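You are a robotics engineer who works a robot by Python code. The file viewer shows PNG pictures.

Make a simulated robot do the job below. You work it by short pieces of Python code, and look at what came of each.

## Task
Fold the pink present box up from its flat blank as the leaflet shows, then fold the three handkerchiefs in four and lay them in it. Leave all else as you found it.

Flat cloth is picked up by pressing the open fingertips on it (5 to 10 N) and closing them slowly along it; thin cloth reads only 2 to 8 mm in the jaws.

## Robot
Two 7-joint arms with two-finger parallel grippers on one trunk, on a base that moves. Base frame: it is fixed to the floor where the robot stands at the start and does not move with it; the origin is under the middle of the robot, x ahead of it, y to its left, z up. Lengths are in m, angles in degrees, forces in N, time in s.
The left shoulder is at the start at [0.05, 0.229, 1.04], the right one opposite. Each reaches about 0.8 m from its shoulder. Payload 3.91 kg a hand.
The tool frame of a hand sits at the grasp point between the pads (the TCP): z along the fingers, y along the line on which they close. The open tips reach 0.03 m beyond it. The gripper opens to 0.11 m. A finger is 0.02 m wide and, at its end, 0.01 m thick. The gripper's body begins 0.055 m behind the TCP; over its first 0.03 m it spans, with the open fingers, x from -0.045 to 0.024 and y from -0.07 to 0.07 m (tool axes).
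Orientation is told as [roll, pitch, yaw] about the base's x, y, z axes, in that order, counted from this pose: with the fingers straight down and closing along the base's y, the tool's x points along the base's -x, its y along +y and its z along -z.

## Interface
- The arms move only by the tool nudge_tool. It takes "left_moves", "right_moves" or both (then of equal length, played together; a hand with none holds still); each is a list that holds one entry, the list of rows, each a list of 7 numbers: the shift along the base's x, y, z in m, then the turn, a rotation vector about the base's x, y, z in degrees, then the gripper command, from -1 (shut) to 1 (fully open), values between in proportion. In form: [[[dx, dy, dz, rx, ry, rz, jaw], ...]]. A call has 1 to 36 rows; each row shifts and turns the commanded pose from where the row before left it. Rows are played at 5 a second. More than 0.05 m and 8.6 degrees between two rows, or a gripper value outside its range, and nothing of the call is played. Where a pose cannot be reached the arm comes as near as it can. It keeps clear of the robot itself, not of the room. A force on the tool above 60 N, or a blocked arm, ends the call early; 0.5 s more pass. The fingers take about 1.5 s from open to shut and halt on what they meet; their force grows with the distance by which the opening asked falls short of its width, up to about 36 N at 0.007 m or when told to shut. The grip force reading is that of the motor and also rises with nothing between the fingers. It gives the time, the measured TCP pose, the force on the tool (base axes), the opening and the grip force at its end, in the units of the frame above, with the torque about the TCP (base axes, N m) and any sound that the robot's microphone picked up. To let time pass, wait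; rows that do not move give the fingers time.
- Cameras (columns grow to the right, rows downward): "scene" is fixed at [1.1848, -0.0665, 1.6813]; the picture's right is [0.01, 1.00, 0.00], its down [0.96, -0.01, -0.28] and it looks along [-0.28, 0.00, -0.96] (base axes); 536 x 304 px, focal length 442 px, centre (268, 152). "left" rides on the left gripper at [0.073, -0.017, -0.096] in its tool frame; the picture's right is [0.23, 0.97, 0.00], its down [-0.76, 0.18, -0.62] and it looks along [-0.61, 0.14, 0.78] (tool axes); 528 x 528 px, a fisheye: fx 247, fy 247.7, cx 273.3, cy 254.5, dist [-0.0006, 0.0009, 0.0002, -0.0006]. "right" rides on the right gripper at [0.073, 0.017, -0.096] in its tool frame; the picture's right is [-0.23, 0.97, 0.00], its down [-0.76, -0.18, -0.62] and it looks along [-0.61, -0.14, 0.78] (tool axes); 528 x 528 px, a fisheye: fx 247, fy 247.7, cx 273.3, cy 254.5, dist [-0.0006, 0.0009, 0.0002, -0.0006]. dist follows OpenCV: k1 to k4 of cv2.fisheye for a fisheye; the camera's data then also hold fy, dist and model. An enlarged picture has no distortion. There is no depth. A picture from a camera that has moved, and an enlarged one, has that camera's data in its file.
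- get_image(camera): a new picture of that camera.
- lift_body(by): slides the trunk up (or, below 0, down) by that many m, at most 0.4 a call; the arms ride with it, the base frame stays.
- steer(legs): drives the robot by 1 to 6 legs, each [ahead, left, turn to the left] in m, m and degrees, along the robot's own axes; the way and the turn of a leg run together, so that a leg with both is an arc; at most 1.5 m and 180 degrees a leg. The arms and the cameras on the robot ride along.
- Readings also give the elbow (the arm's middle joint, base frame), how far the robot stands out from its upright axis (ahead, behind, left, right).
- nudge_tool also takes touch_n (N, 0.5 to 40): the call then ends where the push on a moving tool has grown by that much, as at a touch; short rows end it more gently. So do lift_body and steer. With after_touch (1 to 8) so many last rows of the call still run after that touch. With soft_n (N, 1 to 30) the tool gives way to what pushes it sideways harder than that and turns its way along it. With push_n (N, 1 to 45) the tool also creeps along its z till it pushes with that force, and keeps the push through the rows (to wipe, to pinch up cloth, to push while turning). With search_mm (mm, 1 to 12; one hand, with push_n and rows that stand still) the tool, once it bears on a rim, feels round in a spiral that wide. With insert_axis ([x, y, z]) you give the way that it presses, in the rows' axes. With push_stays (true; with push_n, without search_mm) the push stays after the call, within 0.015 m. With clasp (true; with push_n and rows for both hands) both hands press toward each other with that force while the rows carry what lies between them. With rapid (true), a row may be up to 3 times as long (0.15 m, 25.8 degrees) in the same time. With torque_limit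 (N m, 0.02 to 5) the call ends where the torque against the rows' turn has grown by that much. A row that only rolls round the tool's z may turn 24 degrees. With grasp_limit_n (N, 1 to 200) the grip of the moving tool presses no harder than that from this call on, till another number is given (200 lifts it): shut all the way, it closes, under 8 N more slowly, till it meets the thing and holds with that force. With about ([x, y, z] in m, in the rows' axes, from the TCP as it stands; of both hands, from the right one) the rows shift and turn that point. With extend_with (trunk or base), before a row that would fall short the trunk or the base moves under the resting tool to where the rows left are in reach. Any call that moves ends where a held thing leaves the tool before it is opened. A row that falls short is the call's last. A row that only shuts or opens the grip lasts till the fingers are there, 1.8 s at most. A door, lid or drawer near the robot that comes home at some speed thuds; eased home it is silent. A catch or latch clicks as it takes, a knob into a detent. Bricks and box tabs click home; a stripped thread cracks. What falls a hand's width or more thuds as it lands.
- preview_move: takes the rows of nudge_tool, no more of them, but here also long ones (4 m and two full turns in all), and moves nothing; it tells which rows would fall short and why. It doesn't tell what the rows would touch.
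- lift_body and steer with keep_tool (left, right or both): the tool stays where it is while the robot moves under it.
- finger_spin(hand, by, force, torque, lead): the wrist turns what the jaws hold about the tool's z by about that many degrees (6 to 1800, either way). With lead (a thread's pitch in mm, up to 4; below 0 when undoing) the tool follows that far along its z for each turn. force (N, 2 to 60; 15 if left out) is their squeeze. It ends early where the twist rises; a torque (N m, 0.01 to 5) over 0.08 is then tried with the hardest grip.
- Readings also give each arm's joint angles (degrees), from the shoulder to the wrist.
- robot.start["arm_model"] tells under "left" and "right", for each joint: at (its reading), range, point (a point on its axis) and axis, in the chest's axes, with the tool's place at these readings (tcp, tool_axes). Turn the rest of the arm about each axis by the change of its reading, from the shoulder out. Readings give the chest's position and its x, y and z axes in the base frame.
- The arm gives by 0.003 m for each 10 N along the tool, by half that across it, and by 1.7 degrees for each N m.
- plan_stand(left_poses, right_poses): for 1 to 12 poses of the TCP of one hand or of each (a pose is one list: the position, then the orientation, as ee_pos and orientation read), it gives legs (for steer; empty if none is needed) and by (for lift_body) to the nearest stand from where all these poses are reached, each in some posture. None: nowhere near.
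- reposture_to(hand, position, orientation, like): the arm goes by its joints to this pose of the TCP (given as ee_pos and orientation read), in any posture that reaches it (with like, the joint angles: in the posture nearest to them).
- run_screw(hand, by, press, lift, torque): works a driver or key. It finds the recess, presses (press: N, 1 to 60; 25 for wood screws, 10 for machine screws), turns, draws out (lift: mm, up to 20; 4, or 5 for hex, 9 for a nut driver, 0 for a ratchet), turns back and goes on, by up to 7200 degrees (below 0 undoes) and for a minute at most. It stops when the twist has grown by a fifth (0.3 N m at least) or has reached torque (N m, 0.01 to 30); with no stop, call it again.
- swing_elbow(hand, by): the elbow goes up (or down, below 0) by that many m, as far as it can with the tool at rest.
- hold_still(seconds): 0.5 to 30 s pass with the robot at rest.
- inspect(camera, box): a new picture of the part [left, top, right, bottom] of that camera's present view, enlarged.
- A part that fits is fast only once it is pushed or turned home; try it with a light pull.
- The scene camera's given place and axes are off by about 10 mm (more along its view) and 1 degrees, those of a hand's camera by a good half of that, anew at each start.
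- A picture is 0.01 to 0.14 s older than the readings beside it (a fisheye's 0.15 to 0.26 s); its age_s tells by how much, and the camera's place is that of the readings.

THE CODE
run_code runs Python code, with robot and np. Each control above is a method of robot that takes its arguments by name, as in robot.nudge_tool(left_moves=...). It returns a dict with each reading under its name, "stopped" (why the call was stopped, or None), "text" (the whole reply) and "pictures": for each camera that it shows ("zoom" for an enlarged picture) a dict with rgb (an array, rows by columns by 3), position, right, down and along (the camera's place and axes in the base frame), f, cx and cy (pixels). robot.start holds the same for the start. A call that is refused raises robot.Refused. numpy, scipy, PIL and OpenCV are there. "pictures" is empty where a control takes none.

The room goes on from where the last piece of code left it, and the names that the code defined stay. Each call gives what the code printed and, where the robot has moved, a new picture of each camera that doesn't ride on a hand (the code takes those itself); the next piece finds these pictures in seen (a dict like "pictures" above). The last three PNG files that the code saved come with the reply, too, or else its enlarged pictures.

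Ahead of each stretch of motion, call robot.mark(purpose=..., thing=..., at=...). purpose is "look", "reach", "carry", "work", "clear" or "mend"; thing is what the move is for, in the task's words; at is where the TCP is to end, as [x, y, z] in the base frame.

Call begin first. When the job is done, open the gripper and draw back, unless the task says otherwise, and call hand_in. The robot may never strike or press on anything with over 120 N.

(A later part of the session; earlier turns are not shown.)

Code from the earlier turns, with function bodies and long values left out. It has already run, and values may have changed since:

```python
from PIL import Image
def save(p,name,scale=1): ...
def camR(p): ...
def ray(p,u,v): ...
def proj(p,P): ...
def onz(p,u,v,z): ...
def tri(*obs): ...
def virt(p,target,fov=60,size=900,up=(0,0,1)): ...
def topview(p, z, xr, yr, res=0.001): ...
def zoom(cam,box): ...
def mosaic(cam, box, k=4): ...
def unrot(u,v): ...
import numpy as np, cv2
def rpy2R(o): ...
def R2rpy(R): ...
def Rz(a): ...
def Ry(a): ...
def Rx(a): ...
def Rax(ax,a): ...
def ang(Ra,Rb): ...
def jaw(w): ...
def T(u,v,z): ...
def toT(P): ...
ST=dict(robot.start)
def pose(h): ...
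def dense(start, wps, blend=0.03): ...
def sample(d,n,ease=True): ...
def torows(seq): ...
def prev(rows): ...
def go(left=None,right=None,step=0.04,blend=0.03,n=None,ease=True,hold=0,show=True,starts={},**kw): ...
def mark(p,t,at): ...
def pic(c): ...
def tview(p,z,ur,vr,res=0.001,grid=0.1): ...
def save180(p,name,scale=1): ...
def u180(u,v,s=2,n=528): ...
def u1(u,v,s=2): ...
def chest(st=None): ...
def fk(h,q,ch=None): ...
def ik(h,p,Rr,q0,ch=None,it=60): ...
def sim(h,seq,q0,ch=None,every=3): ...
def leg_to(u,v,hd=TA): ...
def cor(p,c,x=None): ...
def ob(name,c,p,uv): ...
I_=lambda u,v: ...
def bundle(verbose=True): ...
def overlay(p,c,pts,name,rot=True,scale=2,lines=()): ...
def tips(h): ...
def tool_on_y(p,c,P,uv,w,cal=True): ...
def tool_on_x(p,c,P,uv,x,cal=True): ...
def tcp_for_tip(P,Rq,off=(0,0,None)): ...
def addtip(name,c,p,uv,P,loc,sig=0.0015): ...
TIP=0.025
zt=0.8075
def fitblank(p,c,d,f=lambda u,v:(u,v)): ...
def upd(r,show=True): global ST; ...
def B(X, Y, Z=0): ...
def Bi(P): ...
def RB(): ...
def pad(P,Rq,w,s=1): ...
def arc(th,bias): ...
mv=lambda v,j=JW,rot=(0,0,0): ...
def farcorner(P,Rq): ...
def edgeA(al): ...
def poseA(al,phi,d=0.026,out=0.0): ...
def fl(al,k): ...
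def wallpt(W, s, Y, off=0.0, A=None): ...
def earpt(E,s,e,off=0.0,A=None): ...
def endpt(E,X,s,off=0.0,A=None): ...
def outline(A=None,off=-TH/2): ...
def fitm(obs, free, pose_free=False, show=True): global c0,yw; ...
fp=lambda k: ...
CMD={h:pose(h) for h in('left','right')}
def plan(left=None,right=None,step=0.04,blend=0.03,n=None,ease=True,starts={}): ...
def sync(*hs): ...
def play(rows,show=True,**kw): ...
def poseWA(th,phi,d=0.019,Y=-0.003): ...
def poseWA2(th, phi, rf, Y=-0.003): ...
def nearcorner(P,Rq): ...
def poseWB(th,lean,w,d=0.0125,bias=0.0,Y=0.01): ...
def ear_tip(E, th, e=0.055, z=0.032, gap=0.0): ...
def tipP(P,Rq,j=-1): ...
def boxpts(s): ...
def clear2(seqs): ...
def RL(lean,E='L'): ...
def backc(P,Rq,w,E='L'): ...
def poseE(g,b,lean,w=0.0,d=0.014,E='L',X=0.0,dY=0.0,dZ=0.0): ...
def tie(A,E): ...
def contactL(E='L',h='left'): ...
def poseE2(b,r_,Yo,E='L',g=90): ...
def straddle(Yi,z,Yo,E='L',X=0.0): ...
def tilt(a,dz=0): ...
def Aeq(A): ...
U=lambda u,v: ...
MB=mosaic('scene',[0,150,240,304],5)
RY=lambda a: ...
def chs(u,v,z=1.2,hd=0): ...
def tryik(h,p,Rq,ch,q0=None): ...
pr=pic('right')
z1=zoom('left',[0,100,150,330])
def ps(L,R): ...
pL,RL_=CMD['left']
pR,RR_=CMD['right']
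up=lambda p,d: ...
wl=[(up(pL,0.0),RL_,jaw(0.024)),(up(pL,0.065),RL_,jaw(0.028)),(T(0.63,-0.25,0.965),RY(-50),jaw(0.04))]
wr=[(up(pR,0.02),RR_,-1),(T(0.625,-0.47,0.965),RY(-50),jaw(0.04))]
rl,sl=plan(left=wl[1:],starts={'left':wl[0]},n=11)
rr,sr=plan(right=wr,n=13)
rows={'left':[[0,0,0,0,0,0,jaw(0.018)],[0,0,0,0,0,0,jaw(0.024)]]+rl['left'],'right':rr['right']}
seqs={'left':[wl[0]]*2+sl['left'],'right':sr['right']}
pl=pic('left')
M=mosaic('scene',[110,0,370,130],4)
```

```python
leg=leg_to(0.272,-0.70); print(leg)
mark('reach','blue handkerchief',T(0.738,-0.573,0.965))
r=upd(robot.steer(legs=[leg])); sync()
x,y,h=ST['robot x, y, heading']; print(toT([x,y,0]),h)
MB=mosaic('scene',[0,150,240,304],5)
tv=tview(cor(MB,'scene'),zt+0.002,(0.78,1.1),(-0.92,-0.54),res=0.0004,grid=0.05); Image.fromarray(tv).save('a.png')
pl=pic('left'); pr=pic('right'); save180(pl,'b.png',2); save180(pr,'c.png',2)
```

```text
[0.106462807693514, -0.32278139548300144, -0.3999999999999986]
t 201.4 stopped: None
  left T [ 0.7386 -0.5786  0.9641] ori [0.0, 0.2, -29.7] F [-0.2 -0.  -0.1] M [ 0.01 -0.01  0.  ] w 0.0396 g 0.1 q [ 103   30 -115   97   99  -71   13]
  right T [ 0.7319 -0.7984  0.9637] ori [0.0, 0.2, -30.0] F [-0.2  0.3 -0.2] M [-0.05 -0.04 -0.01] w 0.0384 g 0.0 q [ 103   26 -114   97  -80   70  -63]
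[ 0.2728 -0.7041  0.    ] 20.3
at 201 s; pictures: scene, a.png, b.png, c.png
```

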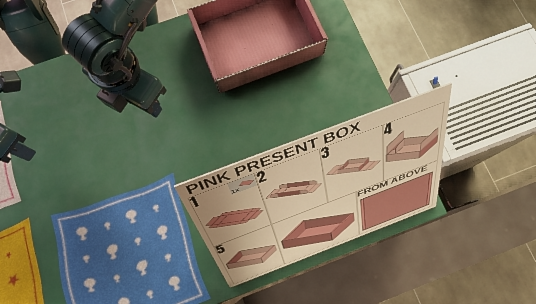

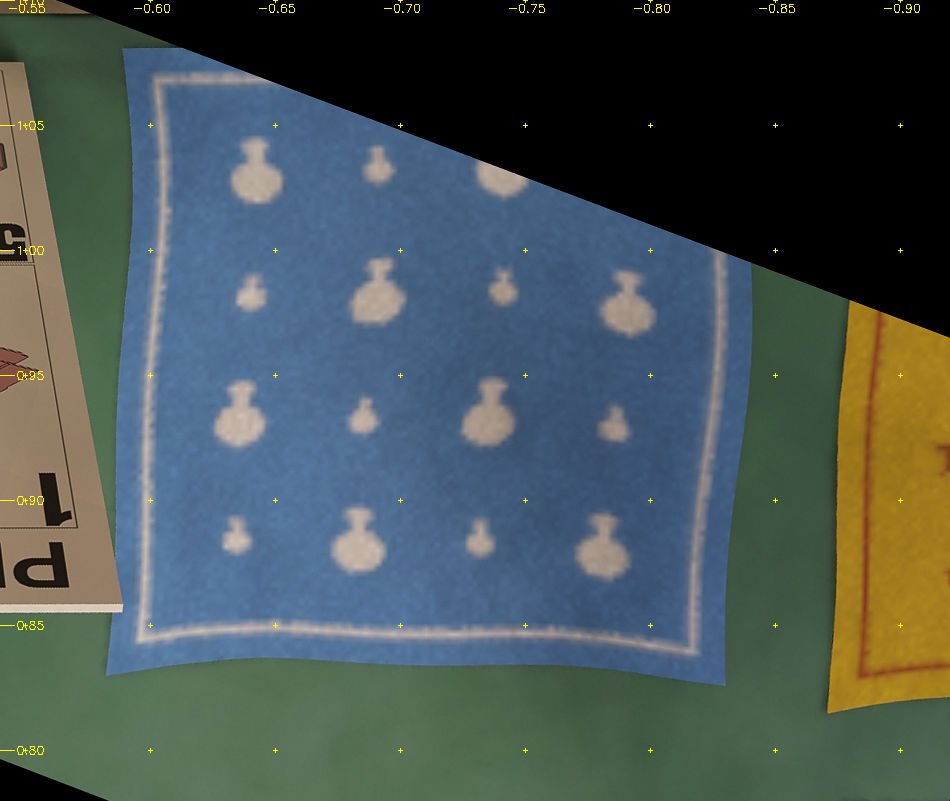

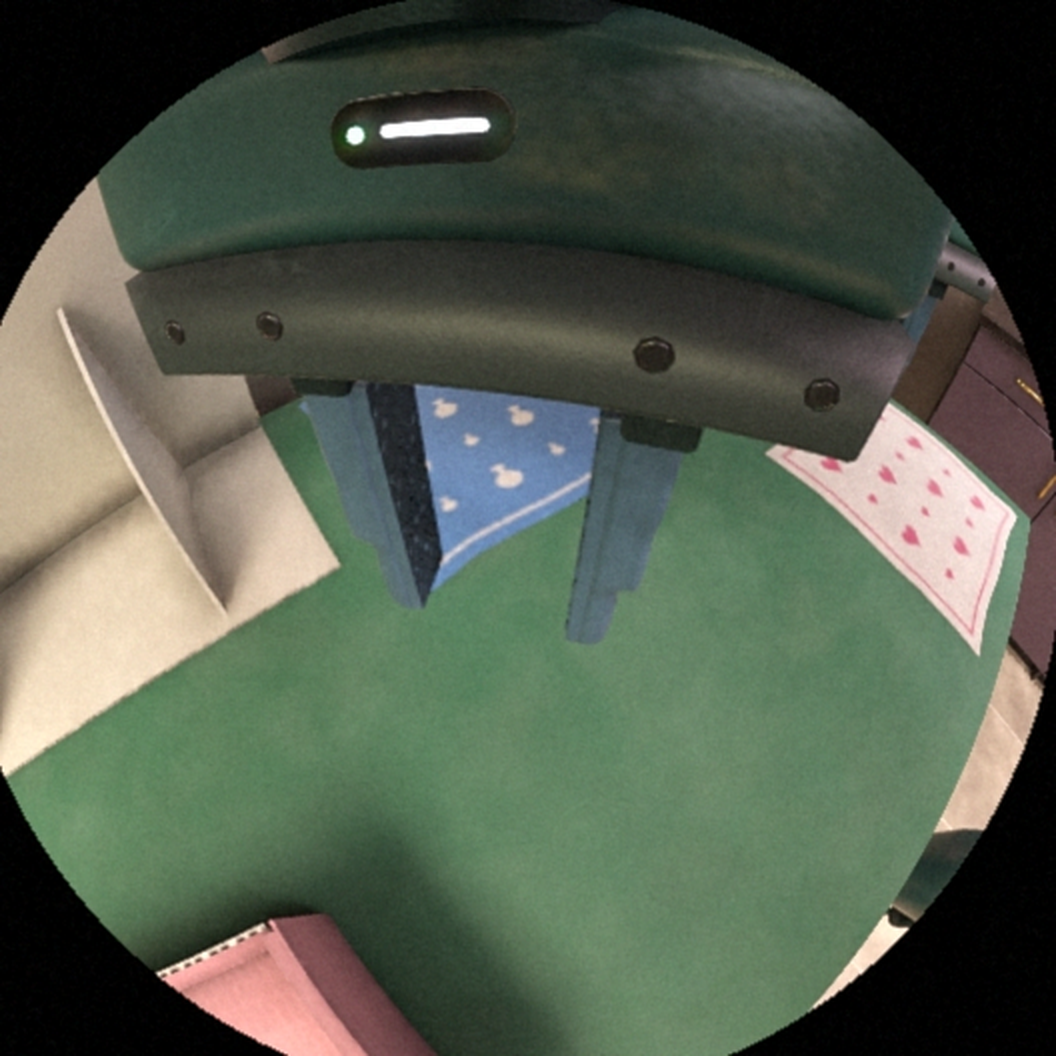

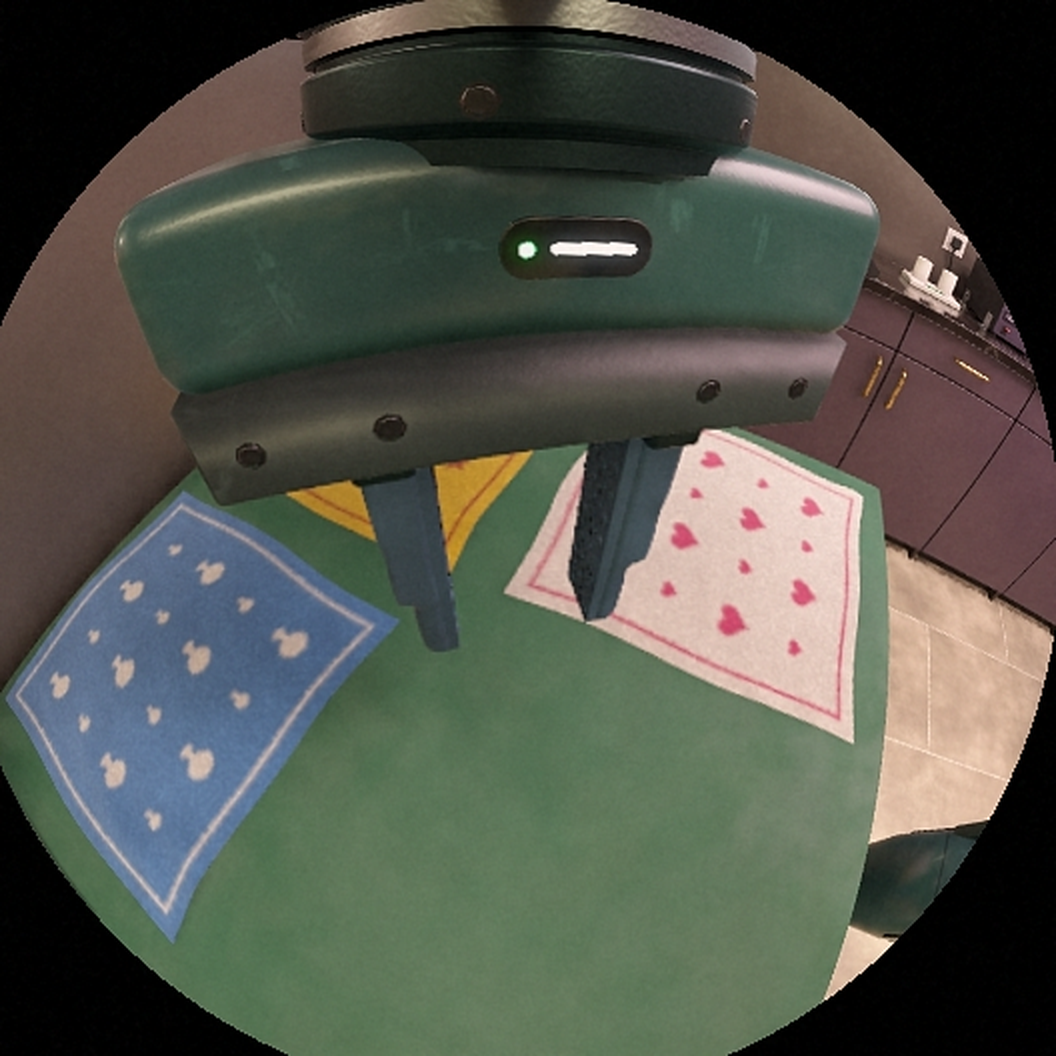

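```python
W0=0.036
gL=np.array([0.8605,-0.597]); gR=np.array([0.856,-0.816])
wl=[(T(0.845,-0.597,0.885),RY(-90),jaw(W0)),(T(*gL,0.850),RY(-90),jaw(W0))]
wr=[(T(0.84,-0.816,0.885),RY(-90),jaw(W0)),(T(*gR,0.850),RY(-90),jaw(W0))]
rows,seqs=plan(wl,wr,step=0.04)
print(len(rows['left']),clear2(seqs).round(3),prev(rows))
if 'every row' in prev(rows):
    mark('reach','blue handkerchief: near corners',T(*gR,0.833))
    r=play(rows)
    pl=pic('left'); pr=pic('right'); zl=zoom('left',[164,120,384,340]); zr=zoom('right',[164,120,384,340])
    save180(zl,'b.png',1.6); save180(zr,'c.png',1.6)
```

```text
9 [0.053 0.054 0.058 0.065 0.063 0.067 0.072 0.074 0.074 0.074] every row is in reach
t 203.7 stopped: None
  left T [ 0.8604 -0.5973  0.8498] ori [-0.2, 0.0, -69.4] F [-0.1 -0.3  0.1] M [ 0.03 -0.02  0.01] w 0.0366 g 0.1 q [  82    9 -111   47  100  -69  -52]
  right T [ 0.8559 -0.8165  0.8496] ori [0.0, 0.0, -69.6] F [-0.   0.2  0. ] M [-0.03  0.01  0.  ] w 0.0354 g 0.1 q [  84   11 -115   50  -77   66  -52]
  cmd-meas mm {'left': [0.1, 0.3, 0.2], 'right': [0.1, 0.5, 0.4]}
at 204 s; pictures: scene, b.png, c.png
```

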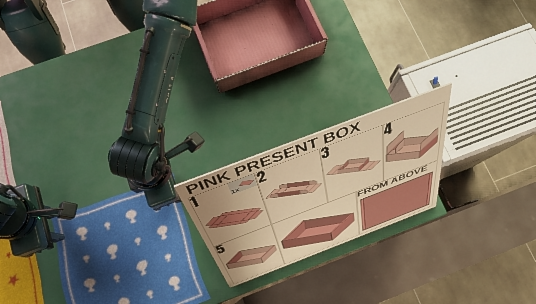

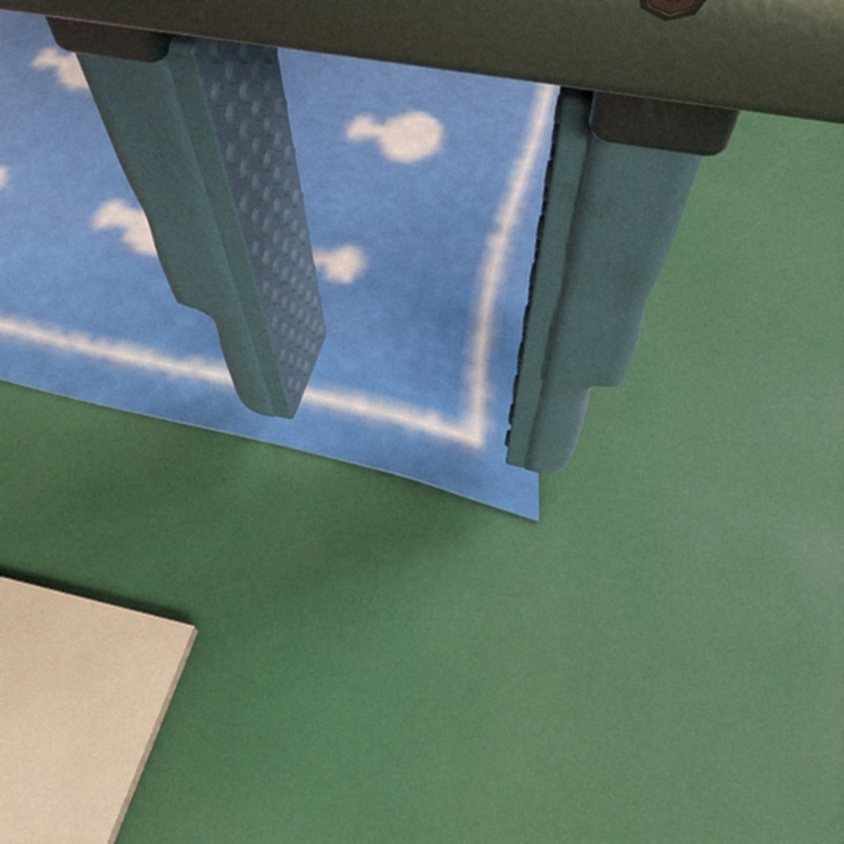

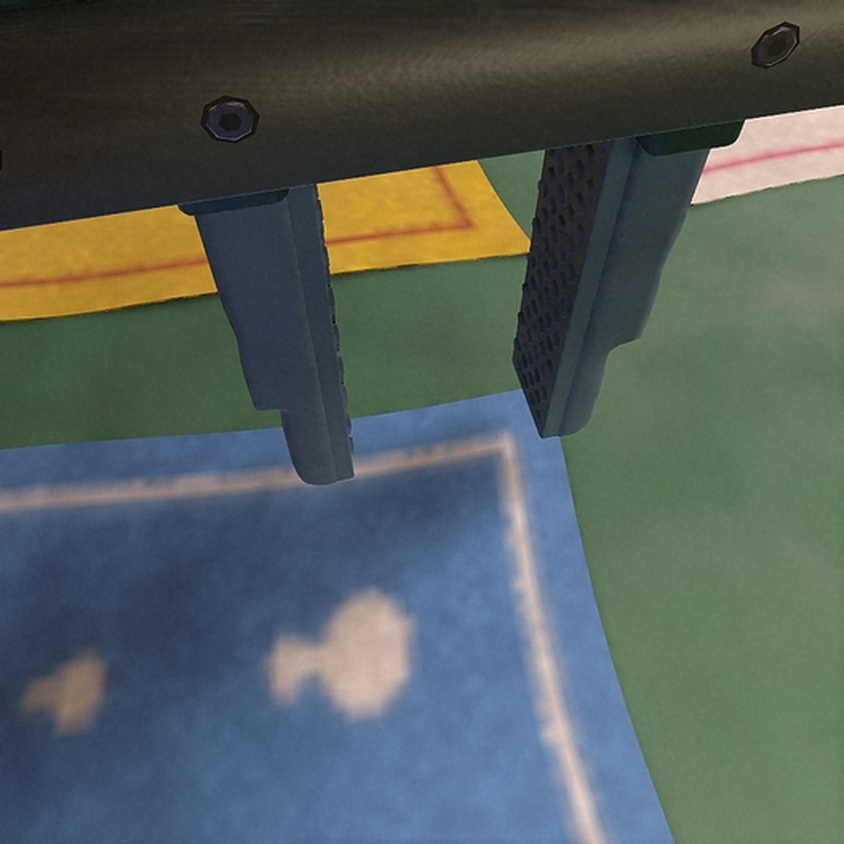

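```python
def foot(h,w=None,z=None,p=None,Rq=None):
    p0,R0_=pose(h); p=p0 if p is None else p; Rq=R0_ if Rq is None else Rq; w=ST[h+'_width'] if w is None else w; L=[]
    for sg in(-1,1):
        P=[p+Rq@np.array([x,sg*(w/2+t),TIP]) for x,t in((-0.01,0),(0.01,0),(0.01,0.0095),(-0.01,0.0095))]
        if z is not None: P=[np.array([a[0],a[1],z]) for a in P]
        L+=list(zip(P,P[1:]+P[:1]))
    return L
overlay(zl,'left',[],'a.png',scale=1.6,lines=foot('left',z=zt+0.002)+foot('left'))
overlay(zr,'right',[],'b.png',scale=1.6,lines=foot('right',z=zt+0.002)+foot('right'))
print(toT(onz(cor(zl,'left'),*U(539,521),zt+0.002)),toT(onz(cor(zr,'right'),*U(541,386),zt+0.002)))
```

```text
[ 0.8346 -0.585   0.8095] [ 0.8289 -0.8262  0.8095]
at 204 s; pictures: a.png, b.png
```

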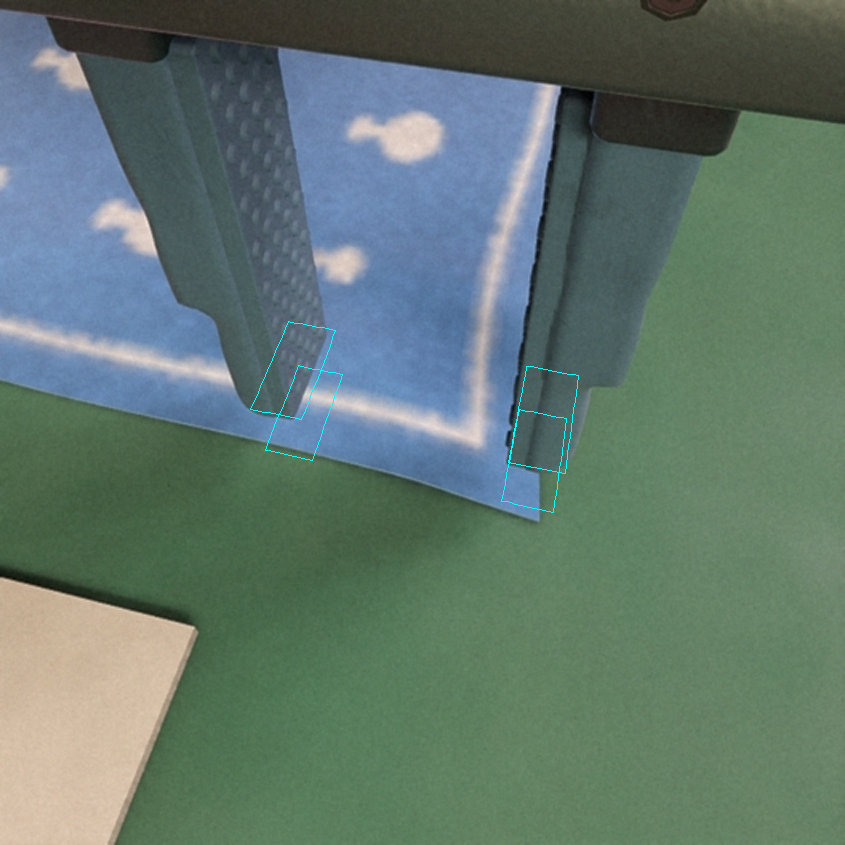

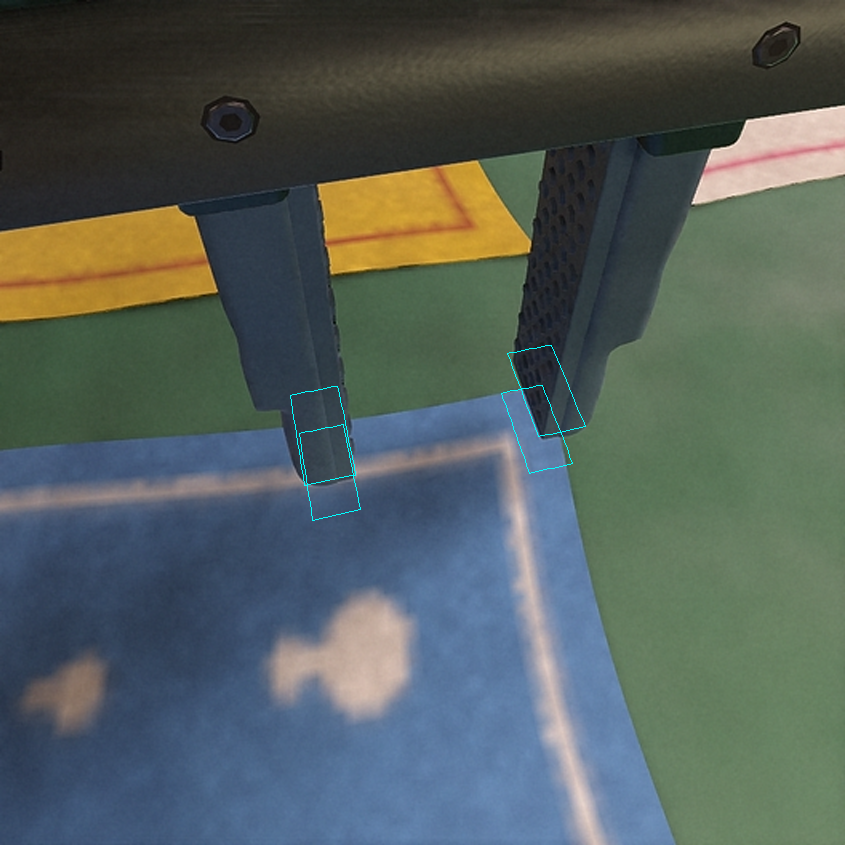

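```python
gL=np.array([0.8635,-0.600]); gR=np.array([0.857,-0.8145])
mark('reach','blue handkerchief: near corners',T(*gR,0.833))
r=go([(T(*gL,0.837),RY(-90),jaw(W0))],[(T(*gR,0.837),RY(-90),jaw(W0))],n=2,ease=False)
still=lambda j,n:[[0,0,0,0,0,0,float(j)]]*n
mark('work','blue handkerchief: pinch up the corners',T(*gR,0.833))
r=play({'left':still(jaw(W0),4),'right':still(jaw(W0),4)},push_n=7)
zl=zoom('left',[164,120,384,340]); zr=zoom('right',[164,120,384,340])
save180(zl,'b.png',1.6); save180(zr,'c.png',1.6)
```

```text
t 204.6 stopped: None
  left T [ 0.8634 -0.6007  0.8372] ori [-0.2, 0.0, -69.9] F [-0.2 -0.2  0. ] M [ 0.03 -0.01  0.  ] w 0.0366 g 0.1 q [  80    7 -110   43   99  -68  -54]
  right T [ 0.8569 -0.8141  0.8368] ori [0.0, 0.0, -69.6] F [-0.2  0.2  0. ] M [-0.04 -0.02  0.  ] w 0.0354 g 0.0 q [  82    9 -115   48  -77   66  -53]
  cmd-meas mm {'left': [0.1, 0.7, -0.2], 'right': [0.1, -0.4, 0.2]}
t 205.7 stopped: None
  left T [ 0.8641 -0.6005  0.8332] ori [0.4, 0.0, -69.8] F [0.4 0.7 6.5] M [-0.   -0.06  0.  ] w 0.0366 g 0.0 q [  80    7 -110   42   99  -68  -55]
  right T [ 0.8574 -0.8145  0.8342] ori [0.0, 0.1, -69.7] F [-1.5 -0.4  7.9] M [-0.01  0.11  0.02] w 0.0357 g 0.2 q [  82    9 -115   47  -77   66  -54]
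  cmd-meas mm {'left': [0.0, 0.0, 0.0], 'right': [0.0, 0.0, 0.0]}
at 206 s; pictures: scene, b.png, c.png
```

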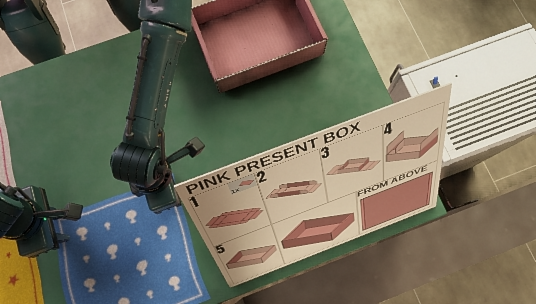

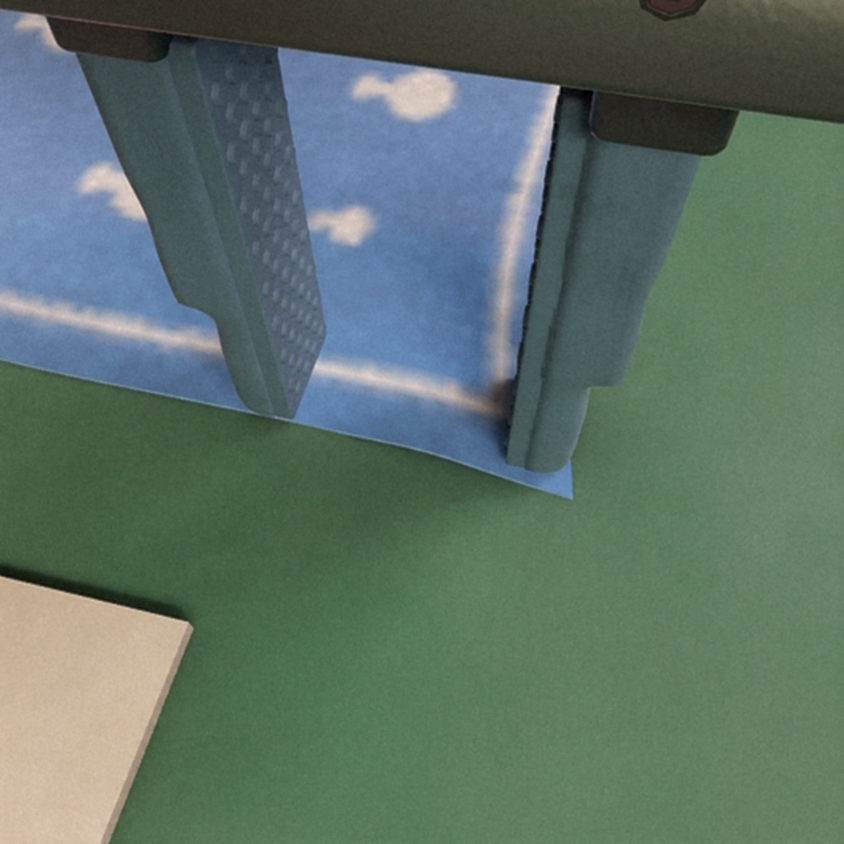

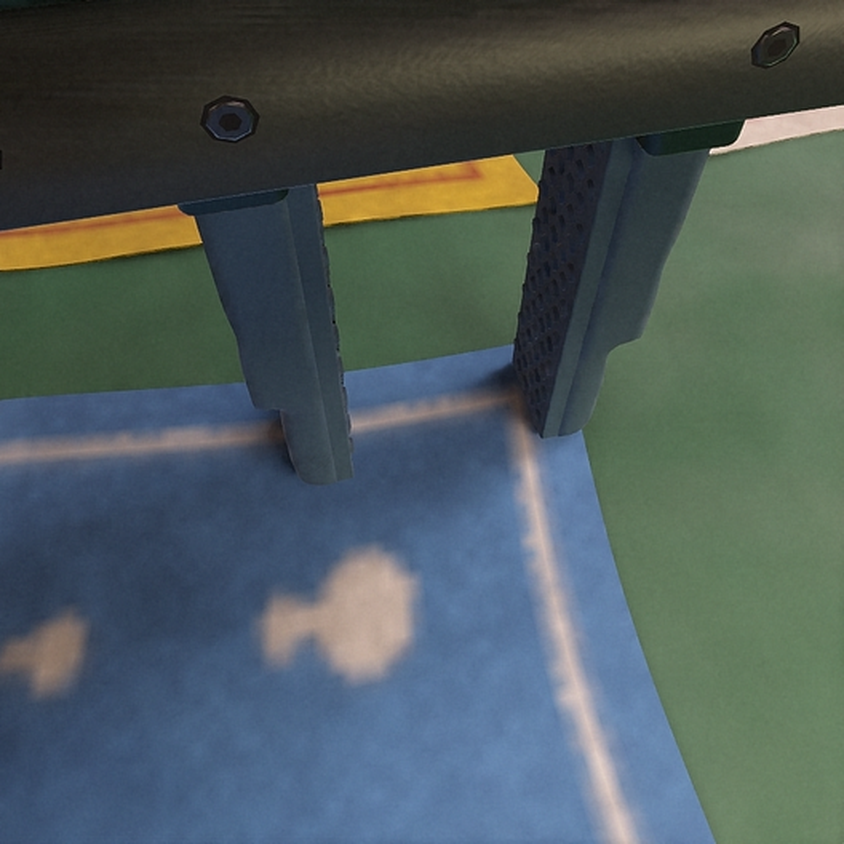

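```python
cl=lambda w0,n,ex=2:[[0,0,0,0,0,0,float(jaw(w))] for w in np.linspace(w0,0,n+1)[1:]]+still(-1,ex)
r=play({'left':cl(W0,7),'right':cl(W0,7)},push_n=7)
zl=zoom('left',[164,120,384,340]); zr=zoom('right',[164,120,384,340])
save180(zl,'b.png',1.6); save180(zr,'c.png',1.6); MB=mosaic('scene',[0,150,240,304],4); save(MB,'a.png')
```

```text
t 209.1 stopped: None
  left T [ 0.8638 -0.6011  0.8331] ori [0.4, -0.1, -69.8] F [-0.4 -0.8  6.4] M [0.04 0.01 0.  ] w 0.0018 g 35.7 q [  80    7 -110   43   99  -68  -54]
  right T [ 0.8578 -0.8145  0.8342] ori [0.1, 0.3, -69.5] F [-0.3  1.3  6. ] M [0.   0.03 0.01] w 0.0021 g 35.7 q [  82    9 -115   47  -77   65  -54]
  cmd-meas mm {'left': [0.0, 0.0, 0.0], 'right': [0.0, 0.0, 0.0]}
at 209 s; pictures: scene, b.png, c.png, a.png
```

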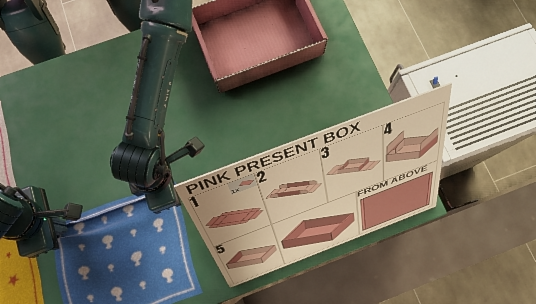

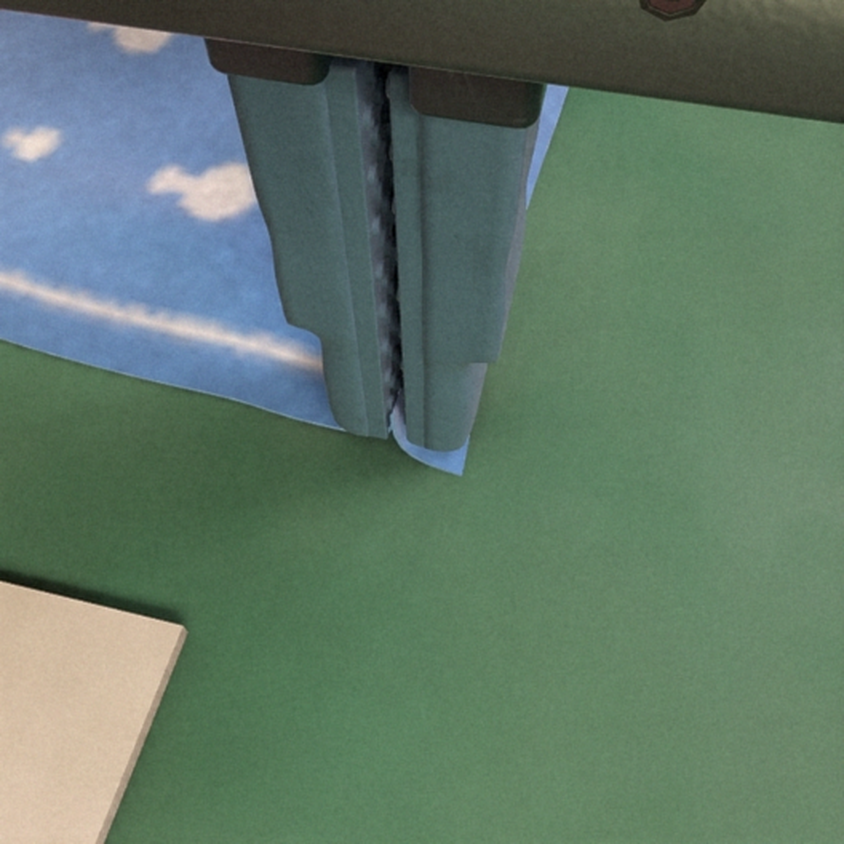

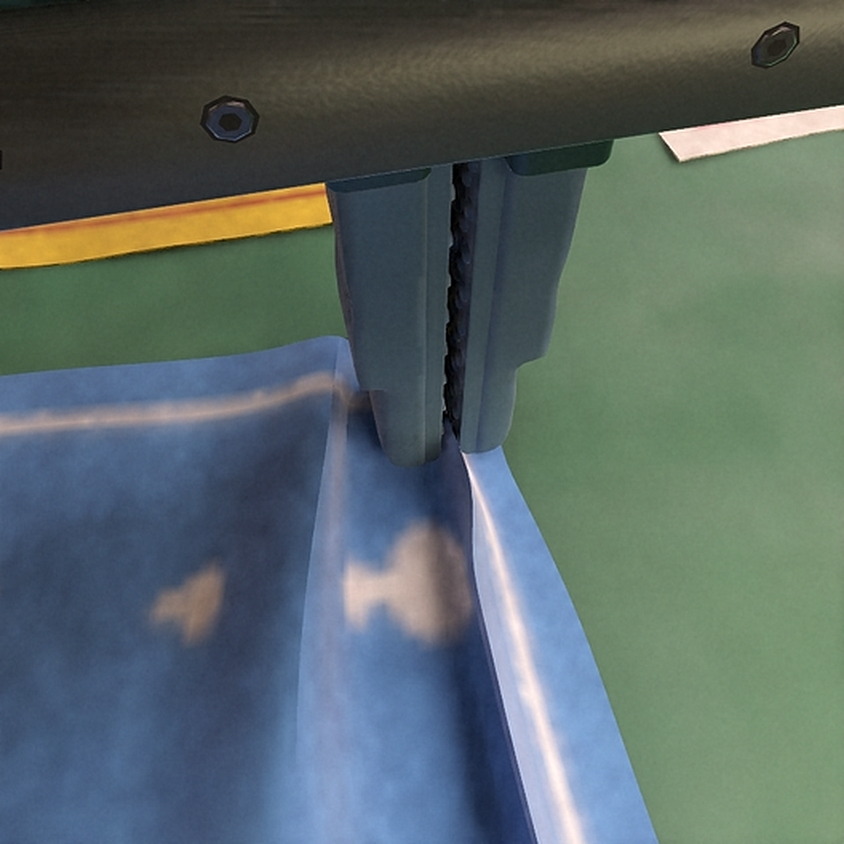

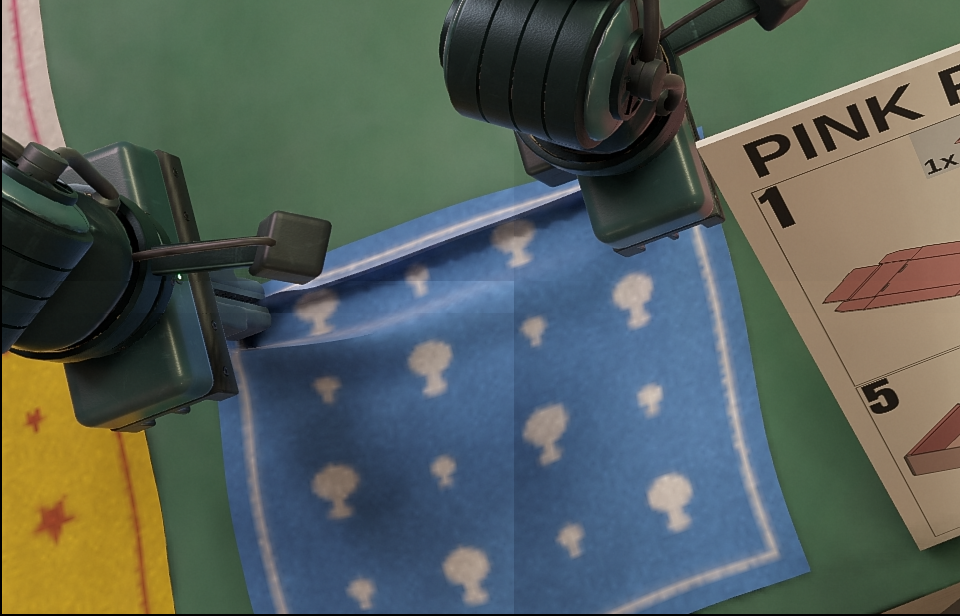

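```python
sync()
cL=toT(CMD['left'][0]); cR=toT(CMD['right'][0]); SEP=float(np.linalg.norm((cL-cR)[:2])); print(SEP)
def pair(u,v,z,a,sep=None,j=-1,yaw0=-90,lean=0):
    # centre, turn a (deg, ccw) of the line between the hands
    sep=SEP if sep is None else sep; d=Rz(a)@np.array([0,sep/2,0])
    c=np.array([u,v,z]); return (T(*(c+d)),RY(yaw0+a),j),(T(*(c-d)),RY(yaw0+a),j)
def gopair(P,**k):
    L=[p[0] for p in P]; R=[p[1] for p in P]; return plan(L,R,**k)
P=[pair(0.855,-0.707,0.855,-1.5,SEP-0.001),pair(0.80,-0.707,0.96,0,SEP-0.002)]
rows,seqs=gopair(P,step=0.025); print(len(rows['left']),prev(rows))
mark('carry','blue handkerchief',P[-1][1][0])
r=play(rows)
pl=pic('left'); pr=pic('right'); save180(pl,'b.png',2); save180(pr,'c.png',2); MB=mosaic('scene',[0,100,240,304],4); save(MB,'a.png')
```

```text
0.21345585023606173
8 every row is in reach
t 211.7 stopped: None
  left T [ 0.7995 -0.6003  0.9557] ori [-0.3, 0.0, -69.8] F [-0.  -0.3 -0.1] M [ 0.02 -0.01  0.  ] w 0.0018 g 35.9 q [  96   22 -108   79   99  -76  -36]
  right T [ 0.7993 -0.8127  0.9549] ori [-0.1, -0.1, -70.0] F [0.1 0.6 0. ] M [-0.04  0.03  0.01] w 0.0021 g 36.0 q [  99   22 -114   79  -77   72  -36]
  cmd-meas mm {'left': [0.5, -1.0, 4.3], 'right': [0.7, -0.0, 5.1]}
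at 213 s; pictures: scene, b.png, c.png, a.png
```

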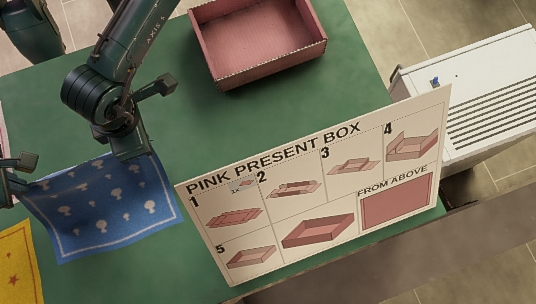

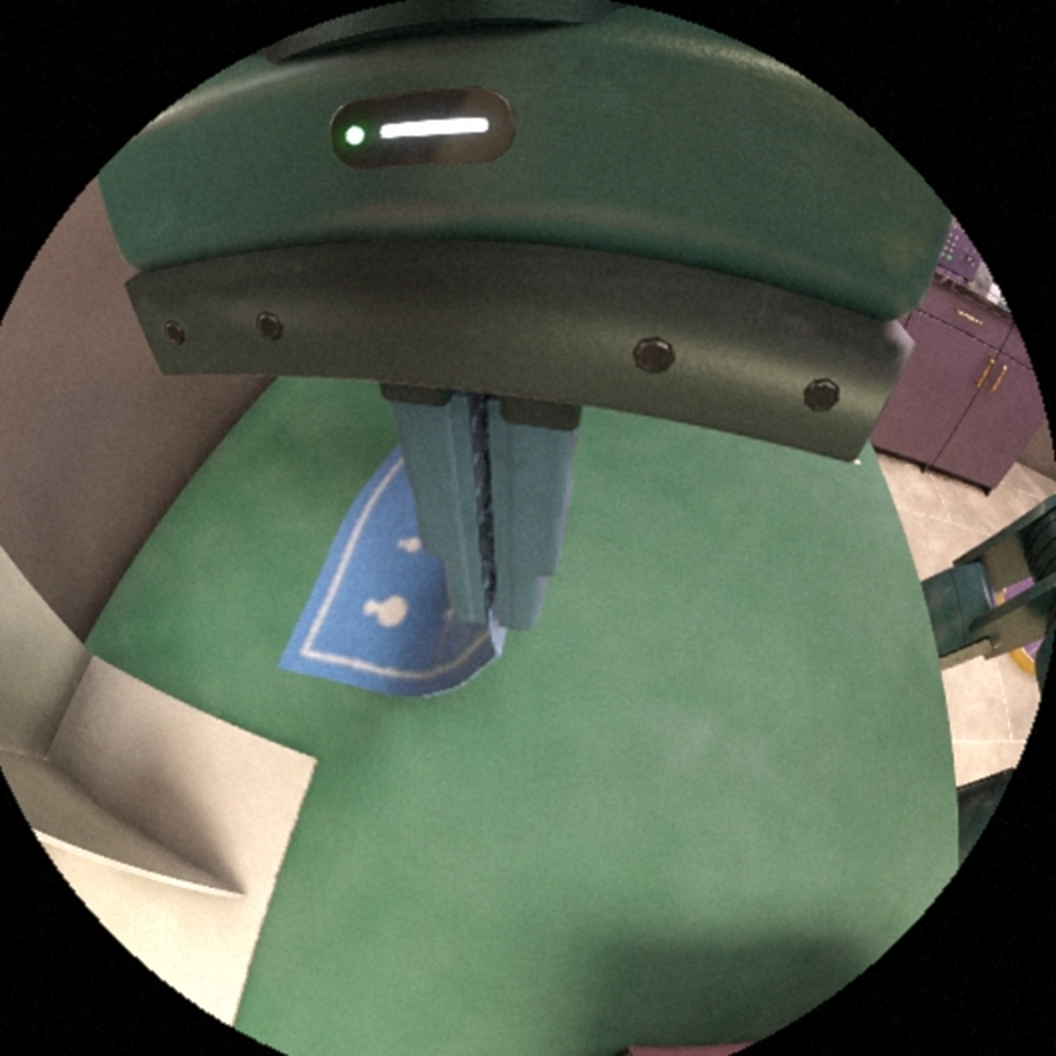

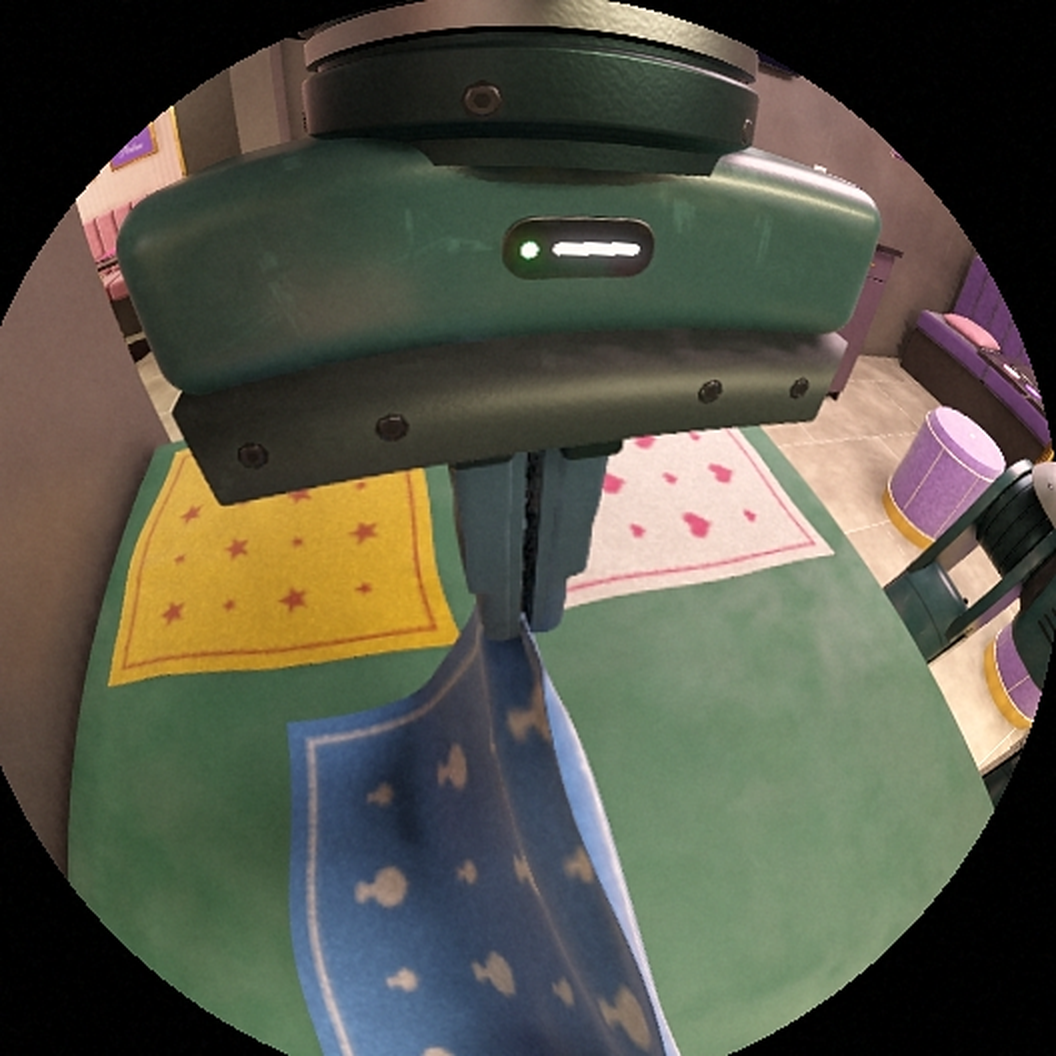

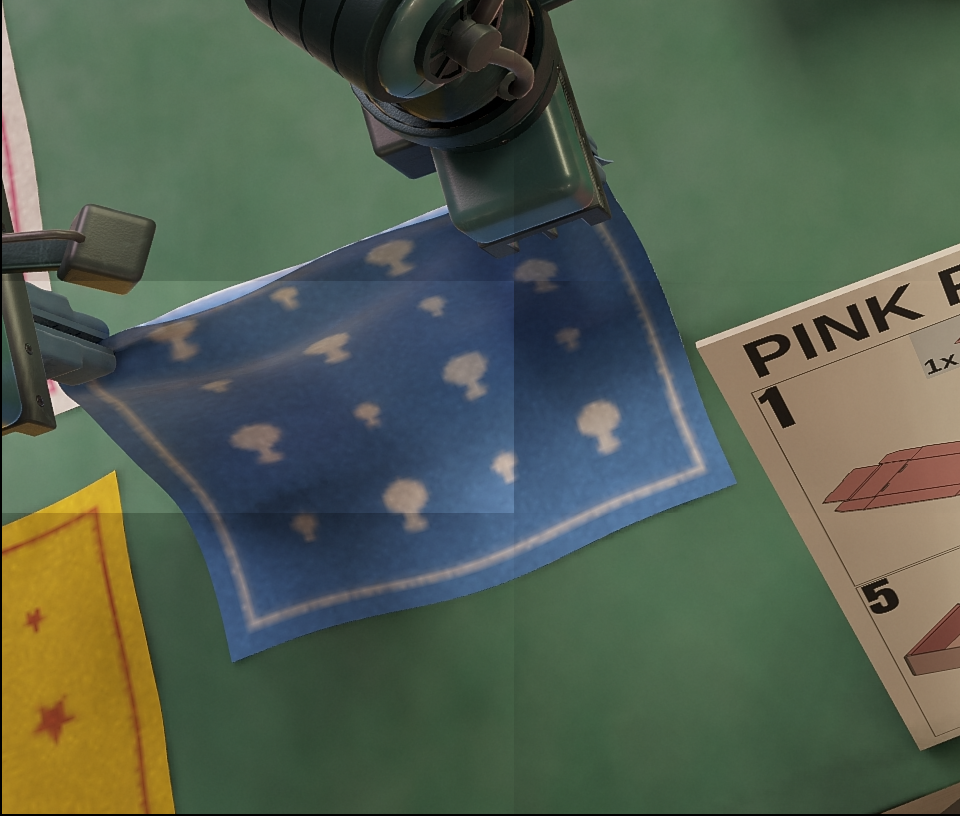

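```python
sync()
for nm,a,b in(('far corner',(233,661),(289,723)),('hem c',(250,625),(309,741)),('s1',(305,525),(380,795)),('L2',(257,440),(455,766)),('L1',(405,498),(387,888)),('s2',(368,412),(468,872)),('L2b',(465,371),(492,970)),('s1b',(504,464),(402,980)),('L3',(330,346),(520,868)),('s4',(285,297),(578,862))):
    X,e=tri((cor(MB,'scene'),*a),(cor(pr,'right'),*u180(*b))); print(nm,(toT(X)-[0,0,zt]).round(3),e.round(4)[0])
print(toT(onz(cor(MB,'scene'),736,483,zt+0.002)))
z1=zoom('right',[150,20,330,230]); save180(z1,'a.png',1.8); z2=zoom('left',[230,150,400,320]); save180(z2,'b.png',1.8)
```

```text
far corner [ 0.922 -0.839 -0.004] 0.0019
hem c [ 0.909 -0.825  0.   ] 0.0022
s1 [ 0.873 -0.789  0.003] 0.0017
L2 [ 0.832 -0.792  0.025] 0.0016
L1 [ 0.878 -0.74   0.004] 0.0015
s2 [ 0.837 -0.741  0.022] 0.0009
L2b [ 0.836 -0.693  0.024] 0.0007
s1b [ 0.88  -0.692  0.005] 0.0005
L3 [ 0.814 -0.736  0.065] 0.0007
s4 [ 0.8   -0.734  0.108] 0.0001
[ 0.9281 -0.5911  0.8095]
at 214 s; pictures: a.png, b.png
```

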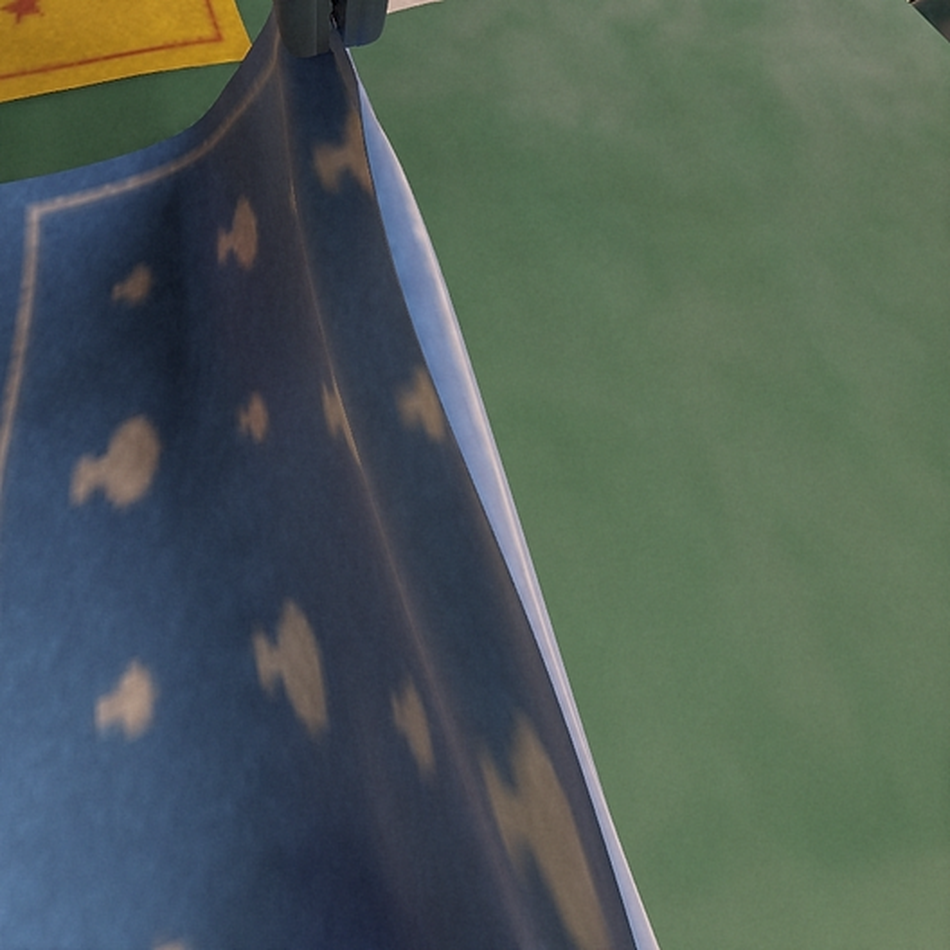

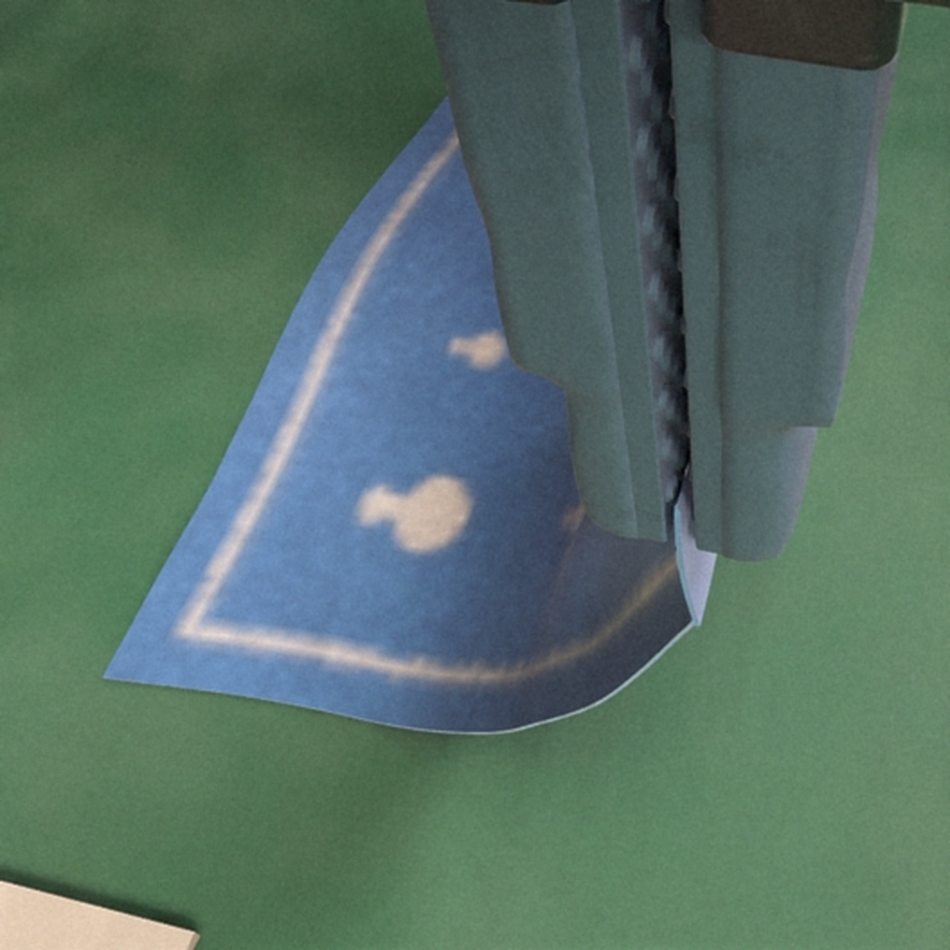

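```python
S1=SEP-0.002
P=[pair(0.775,-0.707,1.03,0,S1),pair(0.755,-0.71,1.06,8,S1)]+[pair(0.755-(0.755-0.675)*t,-0.71-0.05*t,1.062,8+82*t,S1) for t in np.linspace(0,1,9)[1:]]
rows,seqs=gopair(P,step=0.03); print(len(rows['left']),prev(rows),clear2(seqs).round(3))
sep=[np.linalg.norm(a[0]-b[0]) for a,b in zip(seqs['left'],seqs['right'])]; print(np.round(sep,4))
```

```text
23 every row is in reach [0.067 0.067 0.067 0.067 0.066 0.066 0.066 0.066 0.066 0.066 0.066 0.066 0.066 0.066 0.066 0.066 0.066 0.066 0.066 0.066 0.066 0.066 0.066 0.067]
[0.2124 0.2123 0.212  0.2117 0.2111 0.2111 0.2107 0.2109 0.2108 0.2108 0.2108 0.2108 0.2109 0.2107 0.211  0.2107 0.211  0.2106 0.211  0.2106 0.211
 0.2106 0.211  0.2115]
at 214 s; pictures: scene
```

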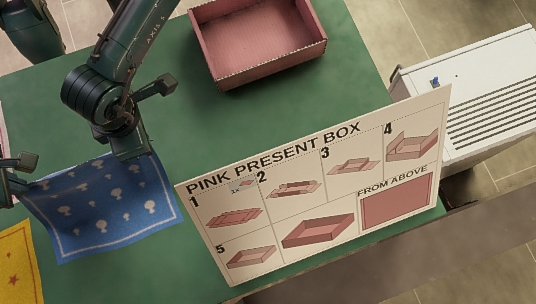

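```python
Q=[P[-1],pair(0.675,-0.60,0.90,90,S1),pair(0.675,-0.72,0.835,90,S1)]
ex={'left':torows([q[0] for q in Q]),'right':torows([q[1] for q in Q])}
print(prev({h:rows[h]+ex[h] for h in rows}))
for h,i in(('left',0),('right',1)):
    q=sim(h,seqs[h]+[x[i] for x in Q[1:]],ST[h+'_joint angles'],every=12)
```

```text
every row is in reach
0 [  96.   22. -108.   79.   99.  -76.  -36.] err 0.0000 elb [ 0.62 -0.37  1.22] wr [ 0.8  -0.6   1.15]
12 [ 113.   25. -105.  110.  108.  -79.   32.] err 0.0000 elb [ 0.59 -0.36  1.3 ] wr [ 0.65 -0.65  1.25]
24 [ 109.   23. -133.  130.   82.  -52.  103.] err 0.0000 elb [ 0.6  -0.37  1.28] wr [ 0.57 -0.6   1.09]
25 [  95.   -0. -128.  109.   82.  -52.  110.] err 0.0000 elb [ 0.63 -0.49  1.21] wr [ 0.57 -0.72  1.03]
0 [  99.   22. -113.   79.  -77.   72.  -36.] err 0.0000 elb [ 0.61 -1.03  1.23] wr [ 0.8  -0.81  1.14]
12 [ 107.   24. -105.   81.  -73.   85.  -77.] err 0.0000 elb [ 0.6  -1.04  1.27] wr [ 0.79 -0.81  1.25]
24 [  85.  -13. -107.   47.  -82.   75. -120.] err 0.0000 elb [ 0.62 -0.84  1.16] wr [ 0.78 -0.6   1.09]
25 [  83.    6. -113.   66.  -87.   65. -120.] err 0.0000 elb [ 0.63 -0.95  1.15] wr [ 0.78 -0.72  1.03]
at 214 s; pictures: scene
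```

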